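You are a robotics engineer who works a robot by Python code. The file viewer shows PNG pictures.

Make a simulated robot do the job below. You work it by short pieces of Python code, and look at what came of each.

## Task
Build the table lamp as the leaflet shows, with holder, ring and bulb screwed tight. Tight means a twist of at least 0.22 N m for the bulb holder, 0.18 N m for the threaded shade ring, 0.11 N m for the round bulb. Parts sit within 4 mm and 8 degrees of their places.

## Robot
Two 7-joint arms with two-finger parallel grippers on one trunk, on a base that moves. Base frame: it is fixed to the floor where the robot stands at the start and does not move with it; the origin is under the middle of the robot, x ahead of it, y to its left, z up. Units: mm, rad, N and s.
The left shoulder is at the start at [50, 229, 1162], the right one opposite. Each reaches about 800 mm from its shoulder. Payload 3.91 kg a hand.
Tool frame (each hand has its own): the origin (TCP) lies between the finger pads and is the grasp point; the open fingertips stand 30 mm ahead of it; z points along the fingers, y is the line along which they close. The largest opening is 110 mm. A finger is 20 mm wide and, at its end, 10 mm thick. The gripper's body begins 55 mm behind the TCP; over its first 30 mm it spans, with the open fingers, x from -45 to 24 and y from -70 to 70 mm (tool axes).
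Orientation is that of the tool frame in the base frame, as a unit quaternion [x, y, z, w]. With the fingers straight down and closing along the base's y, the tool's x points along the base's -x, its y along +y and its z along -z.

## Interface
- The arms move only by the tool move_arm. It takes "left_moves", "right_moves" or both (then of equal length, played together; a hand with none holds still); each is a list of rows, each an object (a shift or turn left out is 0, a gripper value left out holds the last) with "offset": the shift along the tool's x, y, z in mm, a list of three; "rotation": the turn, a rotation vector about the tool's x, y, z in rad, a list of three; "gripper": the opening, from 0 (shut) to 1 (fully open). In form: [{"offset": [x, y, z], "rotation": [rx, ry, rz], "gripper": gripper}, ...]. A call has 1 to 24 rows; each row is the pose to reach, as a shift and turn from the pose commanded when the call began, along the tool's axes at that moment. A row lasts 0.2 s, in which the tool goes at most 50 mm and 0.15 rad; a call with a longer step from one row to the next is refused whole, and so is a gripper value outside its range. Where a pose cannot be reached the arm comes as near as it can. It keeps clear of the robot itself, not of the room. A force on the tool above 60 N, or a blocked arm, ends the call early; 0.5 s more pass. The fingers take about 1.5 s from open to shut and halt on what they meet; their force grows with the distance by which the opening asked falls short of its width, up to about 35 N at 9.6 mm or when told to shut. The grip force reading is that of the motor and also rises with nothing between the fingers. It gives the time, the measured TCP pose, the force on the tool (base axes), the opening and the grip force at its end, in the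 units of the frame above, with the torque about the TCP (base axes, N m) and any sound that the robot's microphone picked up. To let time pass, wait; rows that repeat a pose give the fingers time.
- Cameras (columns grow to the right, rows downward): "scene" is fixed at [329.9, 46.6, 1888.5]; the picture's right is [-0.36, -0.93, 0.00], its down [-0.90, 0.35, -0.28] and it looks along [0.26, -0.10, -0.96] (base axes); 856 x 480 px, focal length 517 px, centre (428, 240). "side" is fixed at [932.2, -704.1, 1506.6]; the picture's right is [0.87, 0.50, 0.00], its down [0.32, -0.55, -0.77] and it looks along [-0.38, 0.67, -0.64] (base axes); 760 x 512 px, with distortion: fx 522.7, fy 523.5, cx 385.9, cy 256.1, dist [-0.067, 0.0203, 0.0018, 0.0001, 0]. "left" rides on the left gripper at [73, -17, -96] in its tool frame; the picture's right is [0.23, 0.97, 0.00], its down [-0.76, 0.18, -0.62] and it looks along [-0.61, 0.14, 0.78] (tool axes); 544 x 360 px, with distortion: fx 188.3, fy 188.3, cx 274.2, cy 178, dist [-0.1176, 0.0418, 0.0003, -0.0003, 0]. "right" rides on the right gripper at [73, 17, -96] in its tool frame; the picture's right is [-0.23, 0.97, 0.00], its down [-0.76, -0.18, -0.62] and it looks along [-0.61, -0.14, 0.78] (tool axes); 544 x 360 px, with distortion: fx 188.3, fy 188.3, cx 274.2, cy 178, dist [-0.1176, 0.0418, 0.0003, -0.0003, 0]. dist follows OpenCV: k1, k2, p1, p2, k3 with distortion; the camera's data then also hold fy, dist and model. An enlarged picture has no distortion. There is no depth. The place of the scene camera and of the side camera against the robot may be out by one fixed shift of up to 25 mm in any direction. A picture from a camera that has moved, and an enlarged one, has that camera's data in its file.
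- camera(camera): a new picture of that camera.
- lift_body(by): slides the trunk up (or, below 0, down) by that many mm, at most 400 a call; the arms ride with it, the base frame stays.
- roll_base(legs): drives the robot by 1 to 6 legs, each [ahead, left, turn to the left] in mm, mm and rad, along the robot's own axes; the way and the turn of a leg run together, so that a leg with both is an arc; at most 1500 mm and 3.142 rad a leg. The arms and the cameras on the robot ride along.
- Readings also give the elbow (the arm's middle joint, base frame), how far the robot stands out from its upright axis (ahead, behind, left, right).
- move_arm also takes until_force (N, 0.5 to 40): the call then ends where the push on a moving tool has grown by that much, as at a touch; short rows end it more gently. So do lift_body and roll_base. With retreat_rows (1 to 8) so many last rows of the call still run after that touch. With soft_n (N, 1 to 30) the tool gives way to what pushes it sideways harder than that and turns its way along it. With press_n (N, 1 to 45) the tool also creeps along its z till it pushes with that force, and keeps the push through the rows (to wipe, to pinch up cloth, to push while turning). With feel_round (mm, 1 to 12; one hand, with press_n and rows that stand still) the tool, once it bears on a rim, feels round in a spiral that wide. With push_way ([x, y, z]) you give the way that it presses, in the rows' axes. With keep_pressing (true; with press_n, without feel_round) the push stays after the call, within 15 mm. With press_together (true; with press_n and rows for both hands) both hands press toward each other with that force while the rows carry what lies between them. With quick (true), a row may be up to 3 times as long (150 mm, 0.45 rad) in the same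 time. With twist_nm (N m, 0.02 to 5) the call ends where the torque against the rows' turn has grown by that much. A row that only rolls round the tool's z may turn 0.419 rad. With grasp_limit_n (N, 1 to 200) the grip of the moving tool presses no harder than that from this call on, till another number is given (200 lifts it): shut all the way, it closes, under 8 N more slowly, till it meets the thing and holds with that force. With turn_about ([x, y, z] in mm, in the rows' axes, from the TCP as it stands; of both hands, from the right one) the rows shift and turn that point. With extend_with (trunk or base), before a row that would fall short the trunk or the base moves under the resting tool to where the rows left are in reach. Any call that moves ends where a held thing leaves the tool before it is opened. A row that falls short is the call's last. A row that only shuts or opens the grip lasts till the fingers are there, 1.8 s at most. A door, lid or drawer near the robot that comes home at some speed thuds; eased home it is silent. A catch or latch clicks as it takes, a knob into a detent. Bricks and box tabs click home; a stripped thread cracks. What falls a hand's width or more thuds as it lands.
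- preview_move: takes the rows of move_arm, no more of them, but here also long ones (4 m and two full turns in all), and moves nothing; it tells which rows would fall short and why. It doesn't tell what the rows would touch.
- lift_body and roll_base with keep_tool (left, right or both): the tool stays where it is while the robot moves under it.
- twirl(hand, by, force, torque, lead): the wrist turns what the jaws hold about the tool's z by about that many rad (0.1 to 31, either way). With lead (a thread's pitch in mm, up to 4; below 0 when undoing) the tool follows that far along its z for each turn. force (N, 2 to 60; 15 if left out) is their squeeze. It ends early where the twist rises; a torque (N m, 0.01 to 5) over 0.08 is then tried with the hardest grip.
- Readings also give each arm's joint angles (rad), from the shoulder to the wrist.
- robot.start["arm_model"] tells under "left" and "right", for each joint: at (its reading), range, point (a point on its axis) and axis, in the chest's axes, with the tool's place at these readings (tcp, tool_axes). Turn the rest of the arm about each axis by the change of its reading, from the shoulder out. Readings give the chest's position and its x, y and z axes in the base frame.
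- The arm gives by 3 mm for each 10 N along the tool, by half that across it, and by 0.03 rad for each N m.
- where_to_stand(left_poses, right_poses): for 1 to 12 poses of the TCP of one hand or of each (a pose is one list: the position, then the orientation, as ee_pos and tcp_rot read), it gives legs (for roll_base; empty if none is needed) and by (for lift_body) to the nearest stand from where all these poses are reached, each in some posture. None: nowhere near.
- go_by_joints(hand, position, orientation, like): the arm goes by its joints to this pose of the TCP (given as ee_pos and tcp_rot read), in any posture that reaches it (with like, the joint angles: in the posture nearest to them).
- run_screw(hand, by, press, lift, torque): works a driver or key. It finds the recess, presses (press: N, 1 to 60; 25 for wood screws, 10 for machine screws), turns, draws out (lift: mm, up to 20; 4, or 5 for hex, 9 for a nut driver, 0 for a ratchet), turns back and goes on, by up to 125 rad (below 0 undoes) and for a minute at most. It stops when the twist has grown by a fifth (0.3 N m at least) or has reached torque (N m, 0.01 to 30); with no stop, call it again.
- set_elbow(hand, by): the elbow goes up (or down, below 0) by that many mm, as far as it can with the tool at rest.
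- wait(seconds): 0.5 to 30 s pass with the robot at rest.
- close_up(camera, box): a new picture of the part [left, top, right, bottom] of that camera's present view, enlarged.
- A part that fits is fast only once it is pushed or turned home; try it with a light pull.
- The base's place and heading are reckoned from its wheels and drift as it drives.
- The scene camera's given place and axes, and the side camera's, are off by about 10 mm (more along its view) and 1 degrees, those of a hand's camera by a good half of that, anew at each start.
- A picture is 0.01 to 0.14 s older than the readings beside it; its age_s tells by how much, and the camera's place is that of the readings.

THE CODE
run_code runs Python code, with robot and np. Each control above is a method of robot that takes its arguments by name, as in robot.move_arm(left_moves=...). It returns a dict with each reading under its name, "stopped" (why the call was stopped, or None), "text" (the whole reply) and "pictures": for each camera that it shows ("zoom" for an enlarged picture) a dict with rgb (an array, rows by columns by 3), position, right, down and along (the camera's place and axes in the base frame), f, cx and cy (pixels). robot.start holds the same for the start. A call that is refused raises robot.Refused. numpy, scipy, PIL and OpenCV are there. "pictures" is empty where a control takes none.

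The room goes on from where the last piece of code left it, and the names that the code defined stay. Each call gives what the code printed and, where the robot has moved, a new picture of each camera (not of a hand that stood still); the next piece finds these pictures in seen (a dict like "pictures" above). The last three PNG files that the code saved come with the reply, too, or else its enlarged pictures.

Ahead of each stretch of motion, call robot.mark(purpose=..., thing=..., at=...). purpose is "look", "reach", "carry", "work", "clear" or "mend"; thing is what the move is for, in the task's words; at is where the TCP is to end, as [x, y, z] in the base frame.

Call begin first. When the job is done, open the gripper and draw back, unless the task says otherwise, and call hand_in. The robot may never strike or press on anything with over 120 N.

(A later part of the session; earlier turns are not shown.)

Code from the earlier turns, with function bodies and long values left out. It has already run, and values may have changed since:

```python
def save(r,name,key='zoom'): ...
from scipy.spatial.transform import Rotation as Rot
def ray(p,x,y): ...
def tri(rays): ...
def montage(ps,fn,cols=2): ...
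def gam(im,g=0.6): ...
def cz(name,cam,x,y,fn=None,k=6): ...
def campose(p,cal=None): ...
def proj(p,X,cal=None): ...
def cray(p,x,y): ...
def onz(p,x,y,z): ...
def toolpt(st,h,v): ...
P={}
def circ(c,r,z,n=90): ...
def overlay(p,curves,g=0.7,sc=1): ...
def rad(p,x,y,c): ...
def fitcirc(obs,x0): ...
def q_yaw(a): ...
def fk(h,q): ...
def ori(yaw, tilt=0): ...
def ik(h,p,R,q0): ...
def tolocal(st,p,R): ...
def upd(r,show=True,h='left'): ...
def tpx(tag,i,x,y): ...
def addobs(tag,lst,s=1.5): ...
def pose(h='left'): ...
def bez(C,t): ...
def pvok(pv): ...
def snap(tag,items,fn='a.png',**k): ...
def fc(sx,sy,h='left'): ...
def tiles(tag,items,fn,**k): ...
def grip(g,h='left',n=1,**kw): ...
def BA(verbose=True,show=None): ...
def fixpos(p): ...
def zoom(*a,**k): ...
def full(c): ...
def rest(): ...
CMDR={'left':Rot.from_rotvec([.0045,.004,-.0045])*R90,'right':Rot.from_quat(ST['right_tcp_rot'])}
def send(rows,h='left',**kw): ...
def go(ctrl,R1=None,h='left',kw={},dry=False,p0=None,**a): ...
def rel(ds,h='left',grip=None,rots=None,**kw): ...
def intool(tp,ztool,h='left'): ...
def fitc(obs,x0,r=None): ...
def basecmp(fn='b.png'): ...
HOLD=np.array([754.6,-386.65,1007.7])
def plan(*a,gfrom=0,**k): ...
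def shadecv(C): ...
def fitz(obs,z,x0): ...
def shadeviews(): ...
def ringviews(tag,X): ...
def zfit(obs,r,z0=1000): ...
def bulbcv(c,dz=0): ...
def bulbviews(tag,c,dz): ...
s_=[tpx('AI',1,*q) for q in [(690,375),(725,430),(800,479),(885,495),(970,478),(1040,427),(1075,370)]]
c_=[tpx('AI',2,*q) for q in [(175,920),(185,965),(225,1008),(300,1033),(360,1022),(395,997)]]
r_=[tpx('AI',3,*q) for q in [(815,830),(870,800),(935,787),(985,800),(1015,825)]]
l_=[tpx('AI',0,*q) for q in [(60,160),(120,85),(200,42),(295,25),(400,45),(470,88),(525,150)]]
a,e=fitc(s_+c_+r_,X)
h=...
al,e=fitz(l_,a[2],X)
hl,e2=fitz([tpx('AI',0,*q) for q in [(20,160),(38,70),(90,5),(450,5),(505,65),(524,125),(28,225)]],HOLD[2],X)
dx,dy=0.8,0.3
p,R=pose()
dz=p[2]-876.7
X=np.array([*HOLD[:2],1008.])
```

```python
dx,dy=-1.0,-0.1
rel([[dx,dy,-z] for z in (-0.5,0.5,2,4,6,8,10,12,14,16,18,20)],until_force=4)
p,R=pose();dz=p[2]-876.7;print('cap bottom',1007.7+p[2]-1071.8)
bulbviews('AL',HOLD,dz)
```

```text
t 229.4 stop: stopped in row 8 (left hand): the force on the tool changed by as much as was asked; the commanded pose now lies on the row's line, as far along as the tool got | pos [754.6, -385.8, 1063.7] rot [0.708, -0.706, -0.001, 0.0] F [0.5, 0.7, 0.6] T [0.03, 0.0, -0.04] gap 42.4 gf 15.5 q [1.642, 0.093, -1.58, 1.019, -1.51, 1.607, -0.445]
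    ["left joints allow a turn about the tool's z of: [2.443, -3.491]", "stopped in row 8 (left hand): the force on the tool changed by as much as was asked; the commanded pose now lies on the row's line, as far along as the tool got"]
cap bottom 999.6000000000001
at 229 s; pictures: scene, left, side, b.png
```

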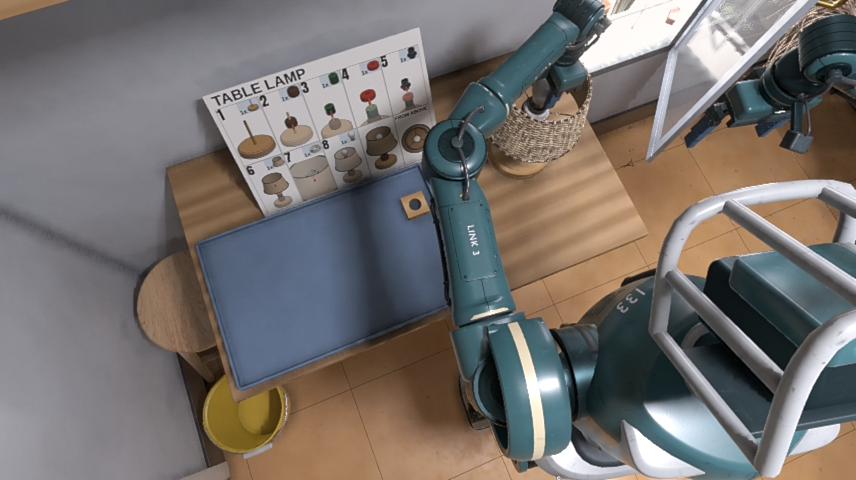

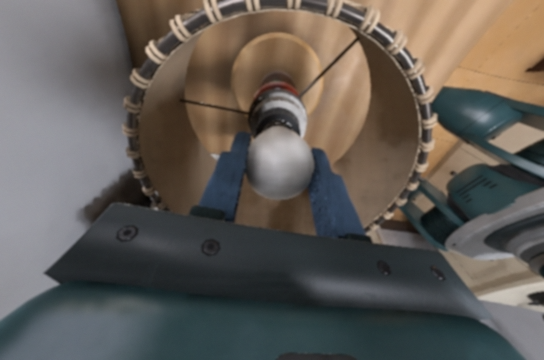

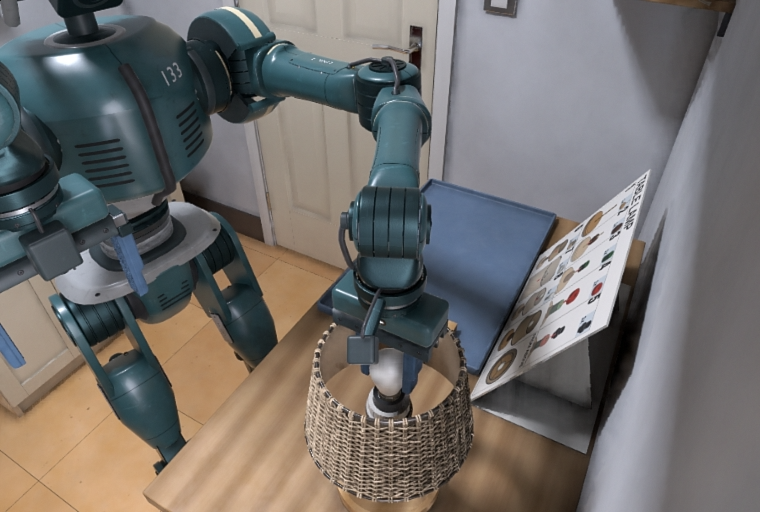

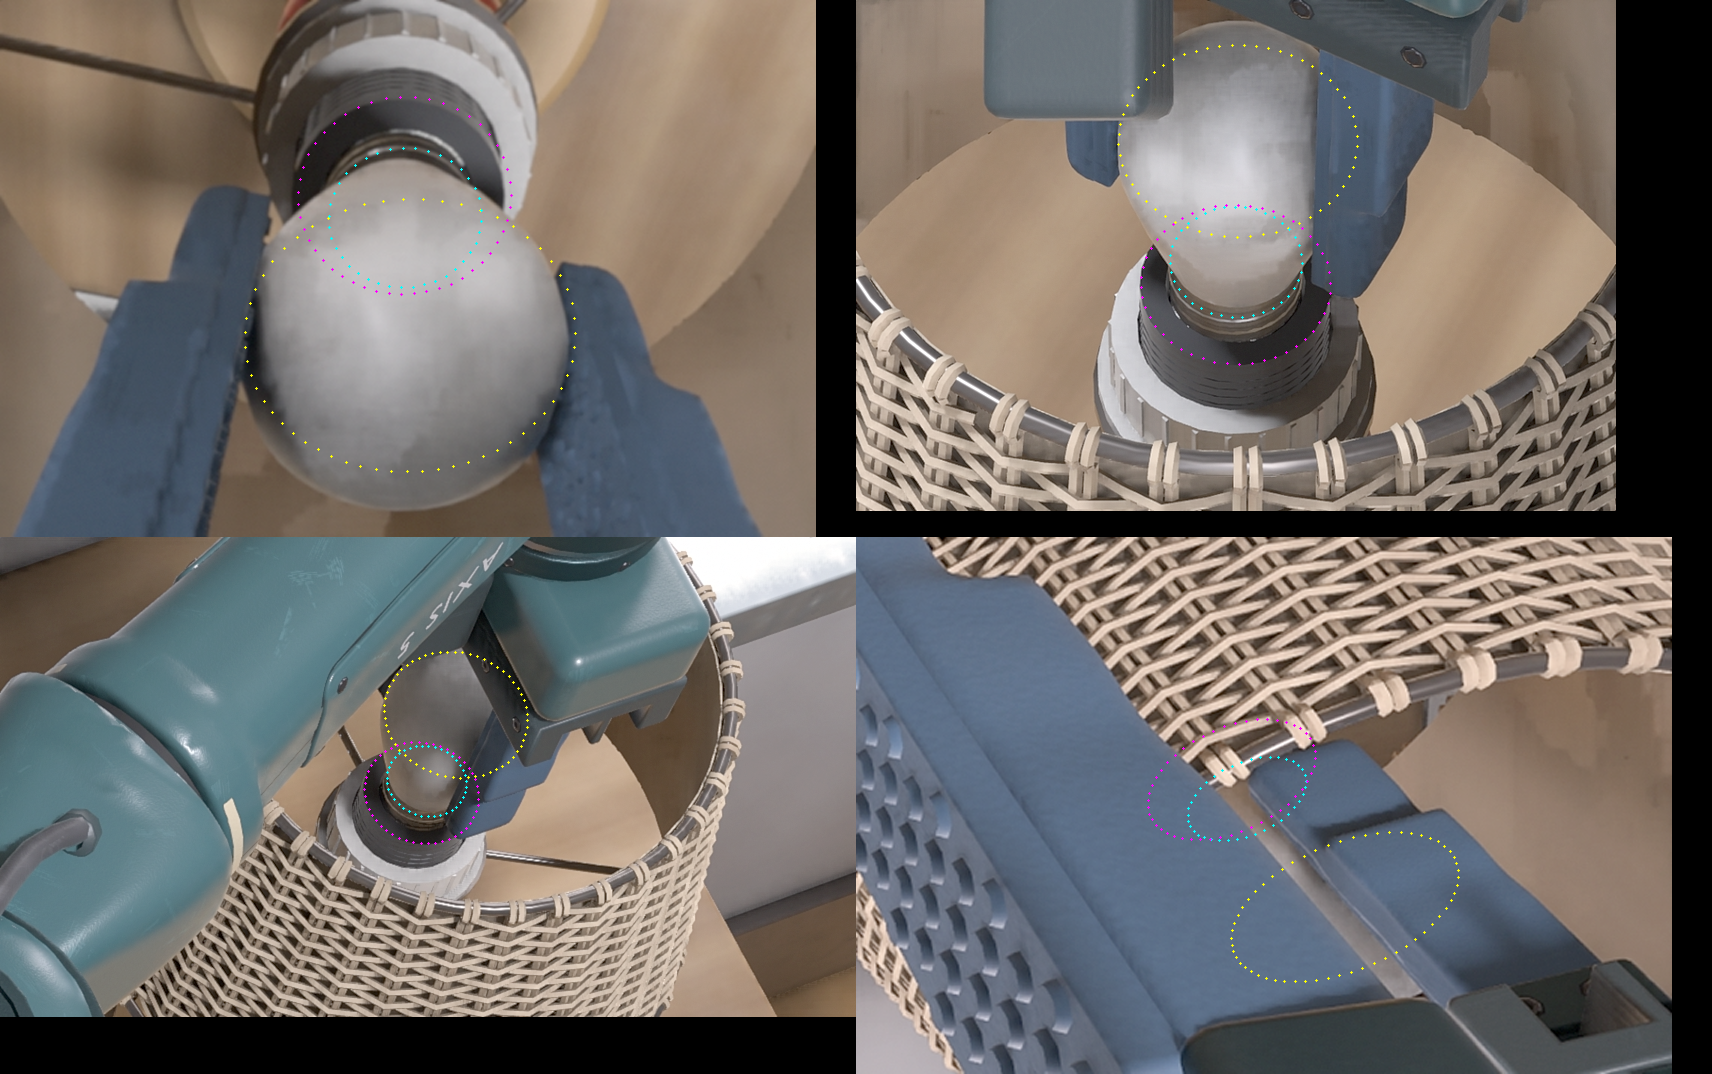

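```python
X=np.array([*HOLD[:2],1008.])
snap('AM',[('left','c',X),('side','c',X)],'a.png',half=100,sc=3,cols=2,g=.6)
robot.mark(purpose='work',thing='round bulb',at=[755,-386,1056])
r=send([{'offset':[0,0,0],'rotation':[0,0,a]} for a in (0.1,0.4,0.8,1.2,1.6,2.0,2.3)],press_n=3,twist_nm=0.1)
snap('AN',[('left','c',X),('side','c',X)],'b.png',half=100,sc=3,cols=2,g=.6)
```

```text
t 231.4 stop: None | pos [756.4, -385.1, 1063.0] rot [0.358, 0.934, 0.001, 0.001] F [3.7, -0.2, 3.2] T [-0.03, 0.0, 0.01] gap 42.4 gf 16.6 q [1.627, 0.094, -1.552, 1.021, -1.539, 1.618, -2.749]
    ["left joints allow a turn about the tool's z of: [0.175, -5.76]"]
at 231 s; pictures: scene, left, side, a.png, b.png
```

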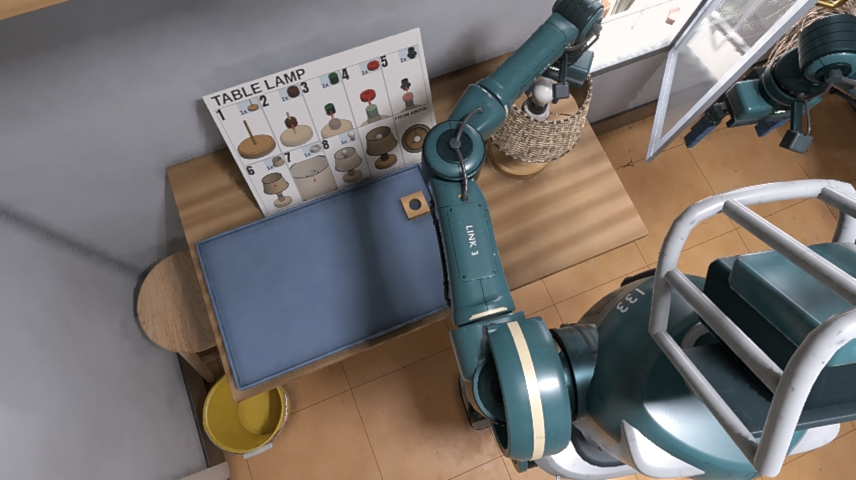

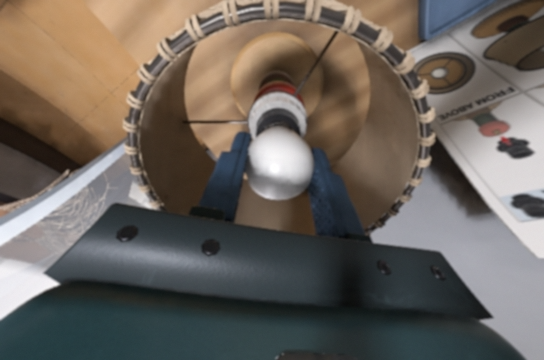

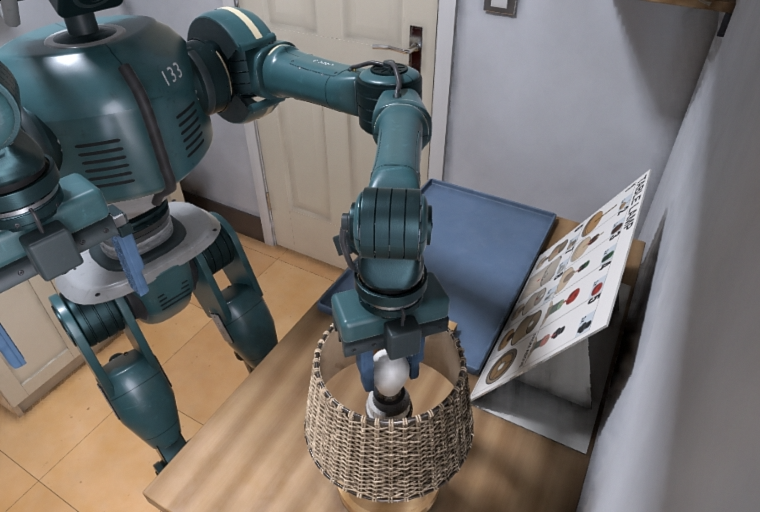

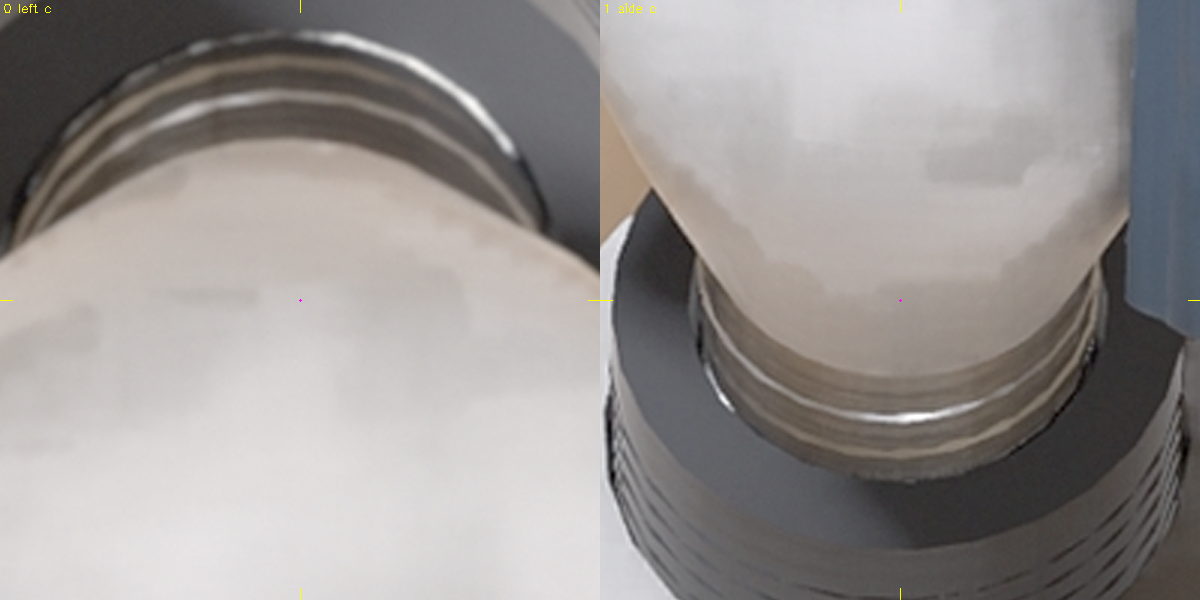

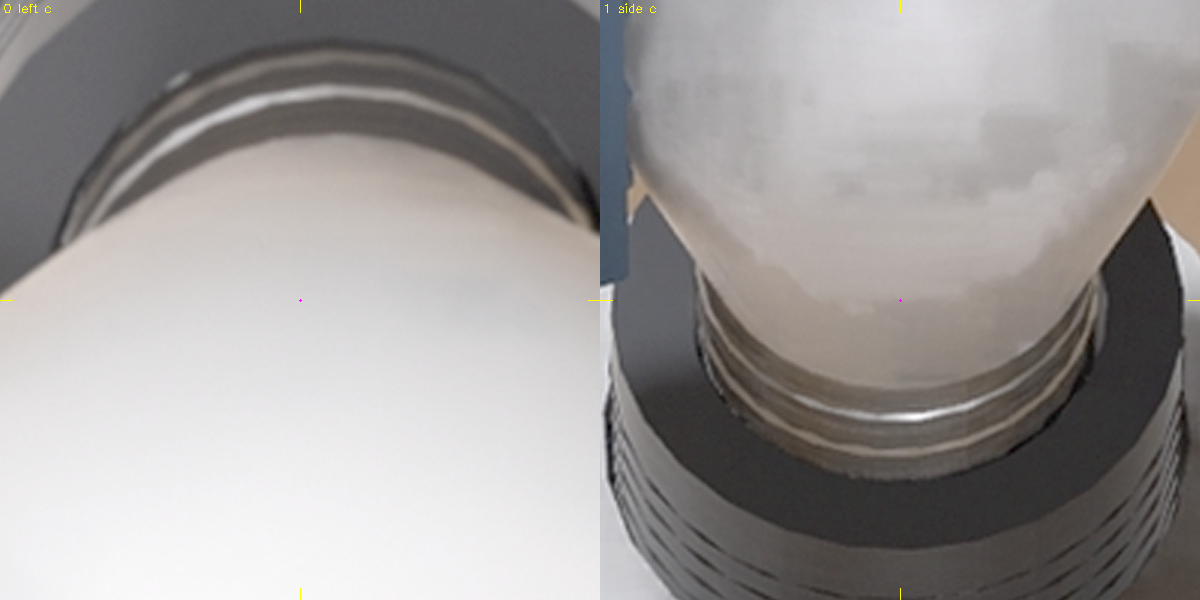

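```python
r=upd(robot.twirl(hand='left',by=20,force=15,torque=0.16,lead=3.6));CMDR['left']=pose()[1]
snap('AO',[('left','c',X),('side','c',X)],'a.png',half=100,sc=3,cols=2,g=.6)
bulbviews('AP',HOLD,pose()[0][2]-876.7)
```

```text
t 281.1 stop: the twist at the wrist rose to the torque asked for | pos [755.6, -386.3, 1053.1] rot [0.985, -0.171, -0.003, 0.007] F [0.2, -0.1, -0.6] T [0.0, 0.01, 0.0] gap 64.4 gf 0.1 q [1.606, 0.099, -1.548, 1.021, -1.541, 1.606, 0.773]
    ['left_mean force: [0.4, 0.06, 0.41]', 'right_mean force: [0.0, 0.53, -0.12]', 'fingers rolled: 16.232', 'strokes: 8']
at 281 s; pictures: scene, left, side, a.png, b.png
```

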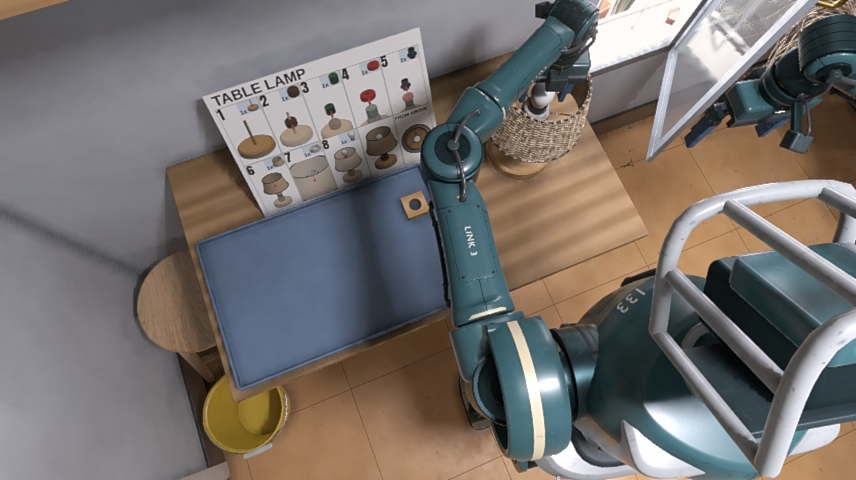

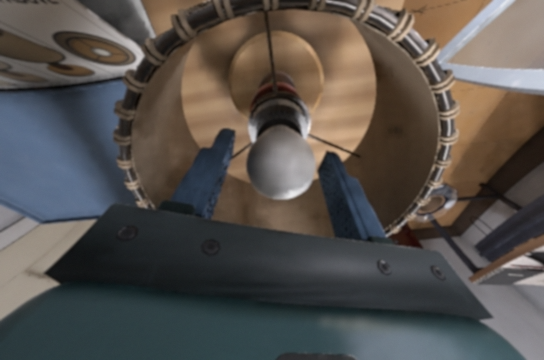

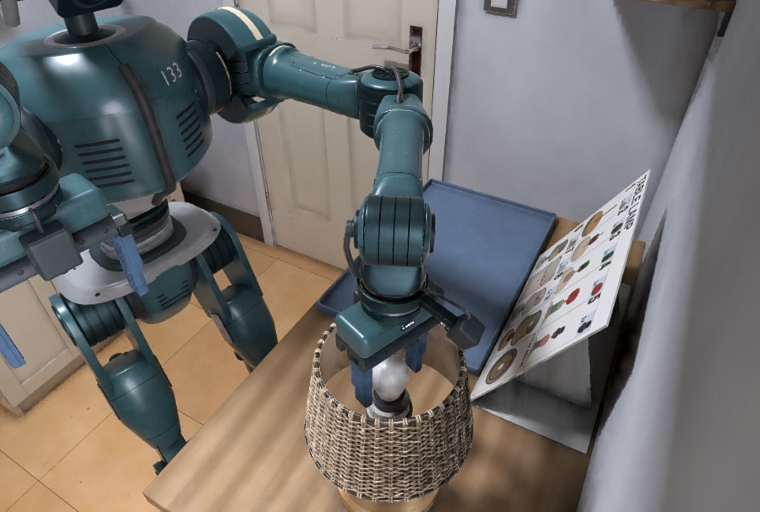

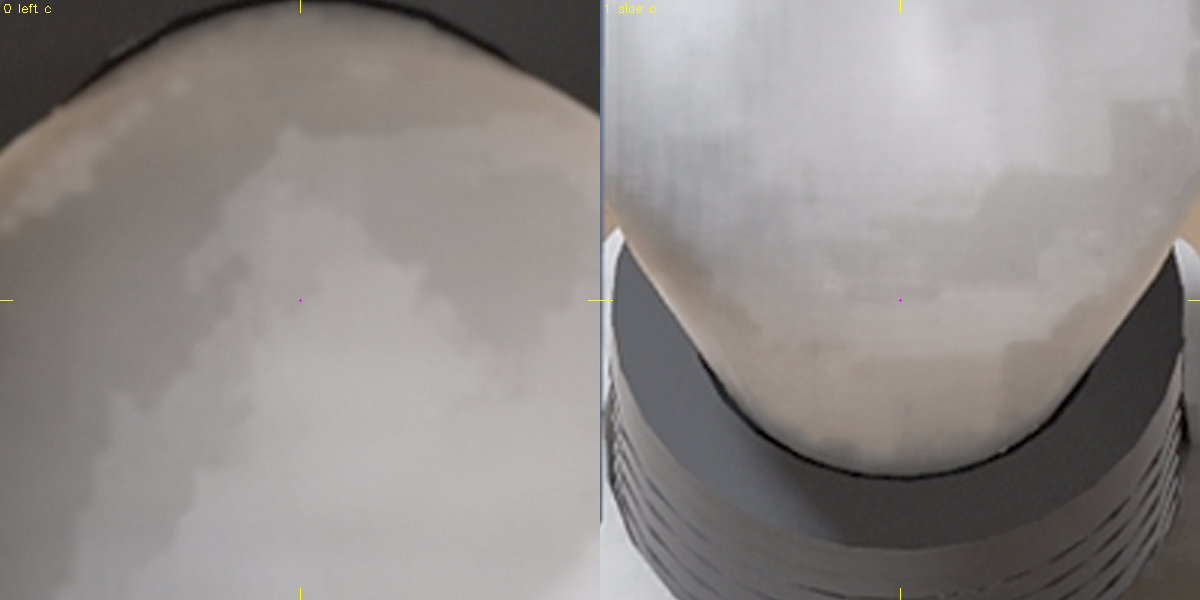

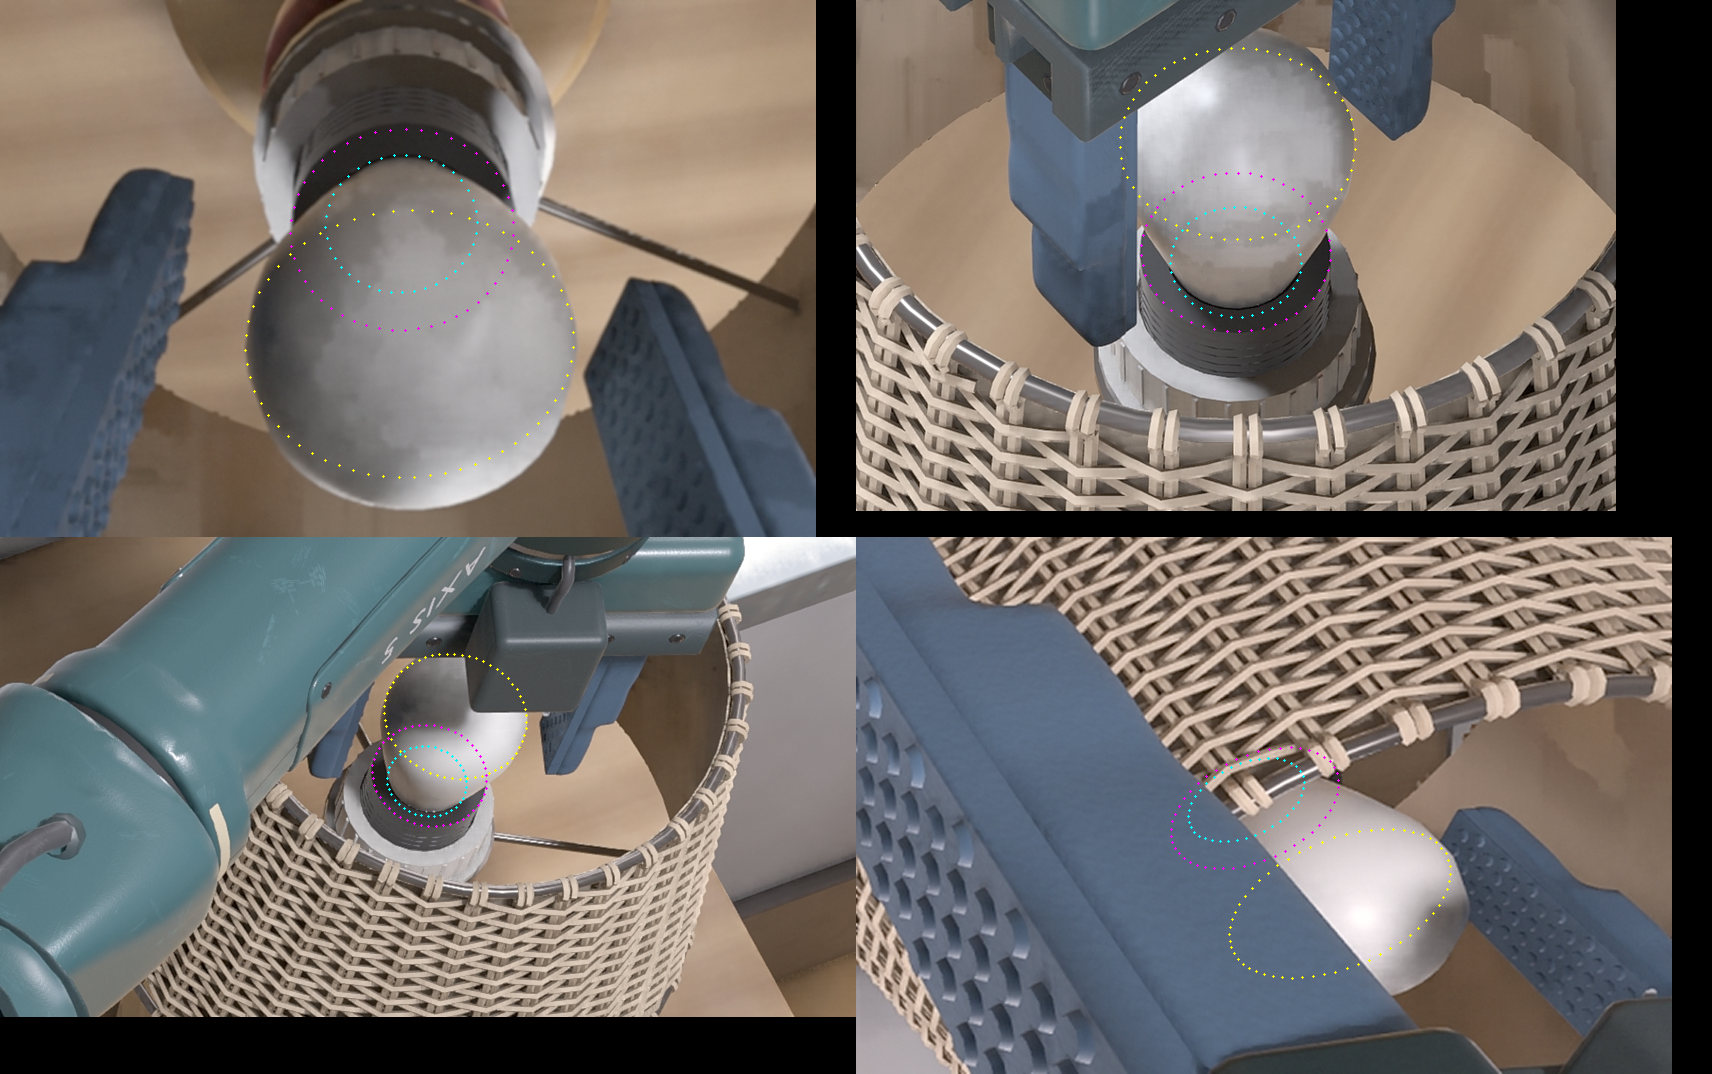

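```python
p,R=pose();end=np.array([640,-190,1150.])
CMDR['left']=Rot.concatenate([R,ori(160.3)]).mean()
ctrl=[p+[0,0,75],p+[0,0,100],p+[-10,20,105],end+[20,-40,0],end]
fine=bez([p]+ctrl,np.linspace(0,1,400));d=np.linalg.norm(fine[:,:2]-HOLD[:2],axis=1)
m=fine[(d>6),2].min();print(m);assert m>1100
robot.mark(purpose='clear',thing='round bulb',at=end.tolist())
go(ctrl,ori(130),rspan=(.35,1),grip=1,gfrom=4,vmax=40)
zoom('f1','side',[270,290,510,512]);zoom('f2','scene',[440,30,640,190]);zoom('f3','right',[300,80,480,215]);zoom('f4','left',[0,0,544,360])
C0=np.array([HOLD[0],HOLD[1],976.4]);cvs=shadecv(C0)[:2]+[circ(HOLD,22.5,1042.5),circ(P['rod0'],69,833.2)]
montage([overlay('f1',cvs),overlay('f2',cvs),overlay('f3',cvs,sc=1.5),overlay('f4',[],sc=1.5)],'a.png')
```

```text
1123.3545825151496
t 283.6 stop: None | pos [640.8, -189.3, 1149.8] rot [0.906, -0.423, -0.002, 0.005] F [-0.2, -0.2, -0.1] T [0.01, -0.01, 0.01] gap 109.8 gf 0.0 q [1.787, 0.822, -1.435, 1.937, -1.314, 1.784, 0.482]
    ["left joints allow a turn about the tool's z of: [3.491, -2.618]"]
   err [ 0.8  0.7 -0.2] [-0.007  0.008 -0.001]
at 284 s; pictures: scene, left, side, a.png
```

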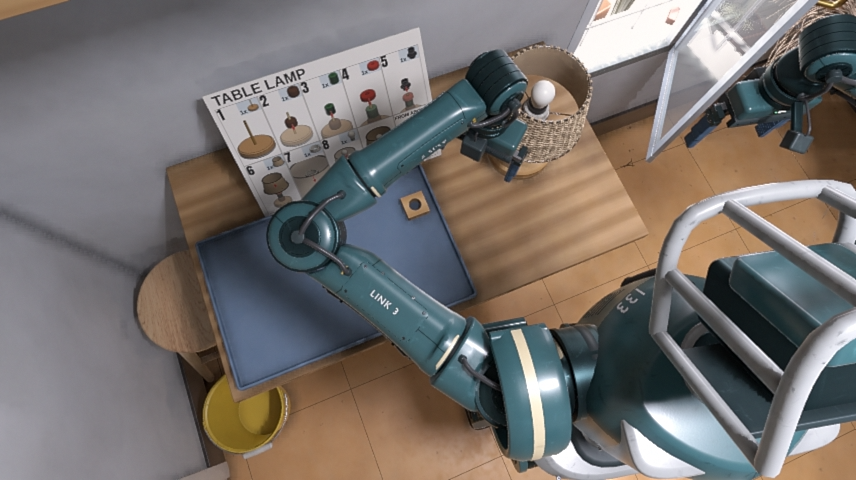

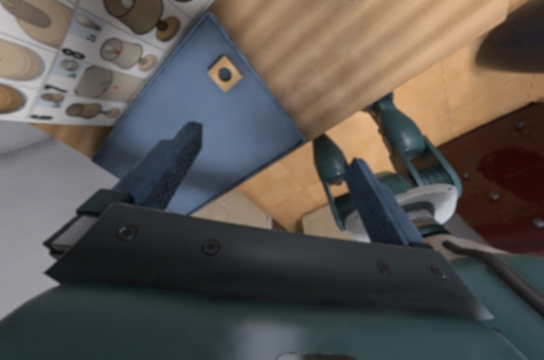

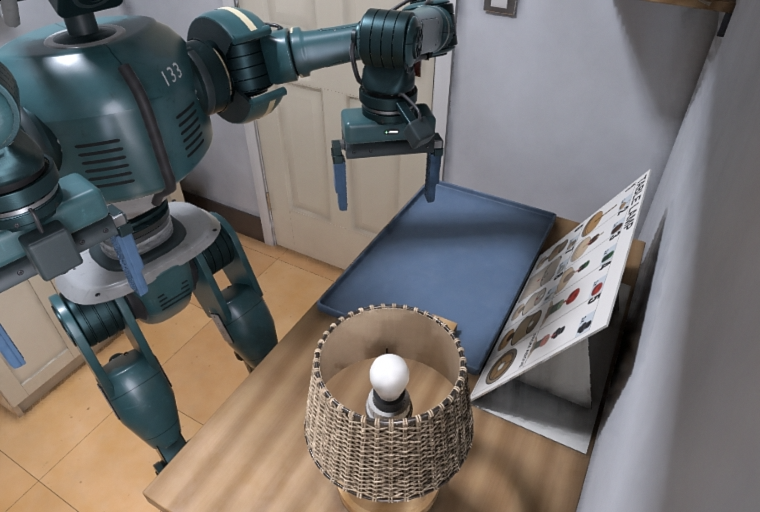

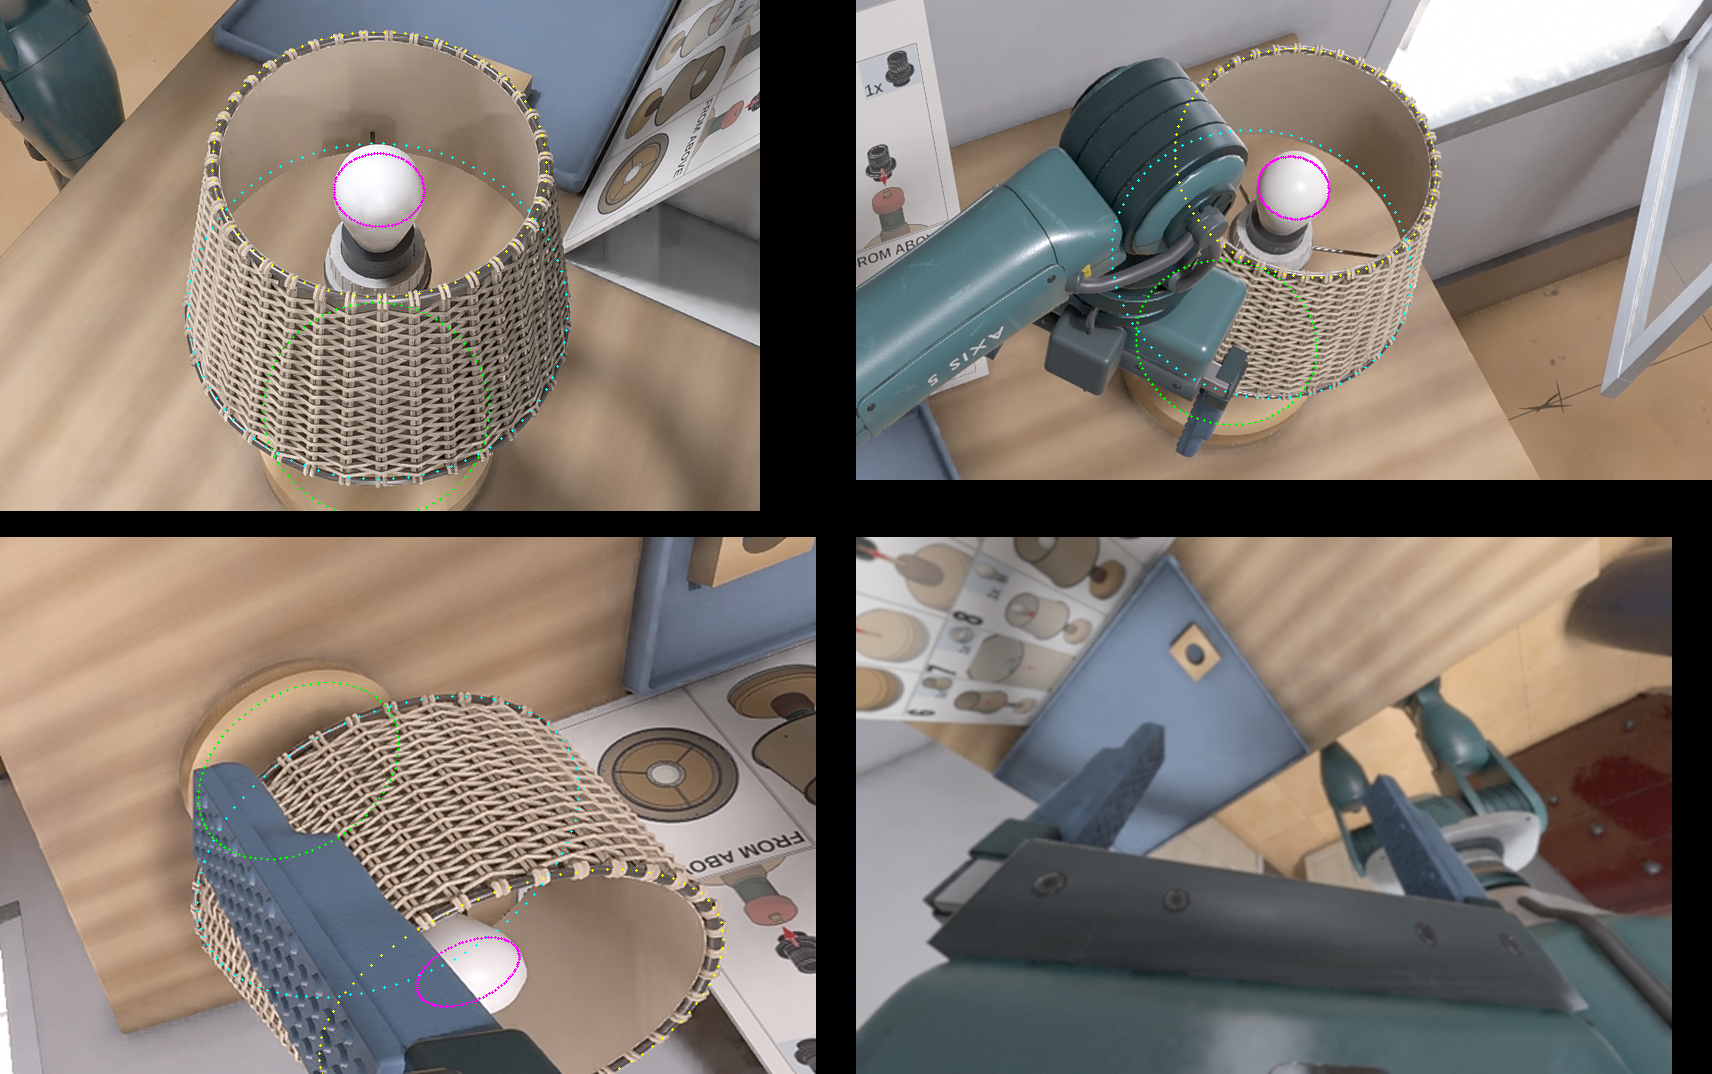

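Request:
hand_in()

```text
Handed in.
```

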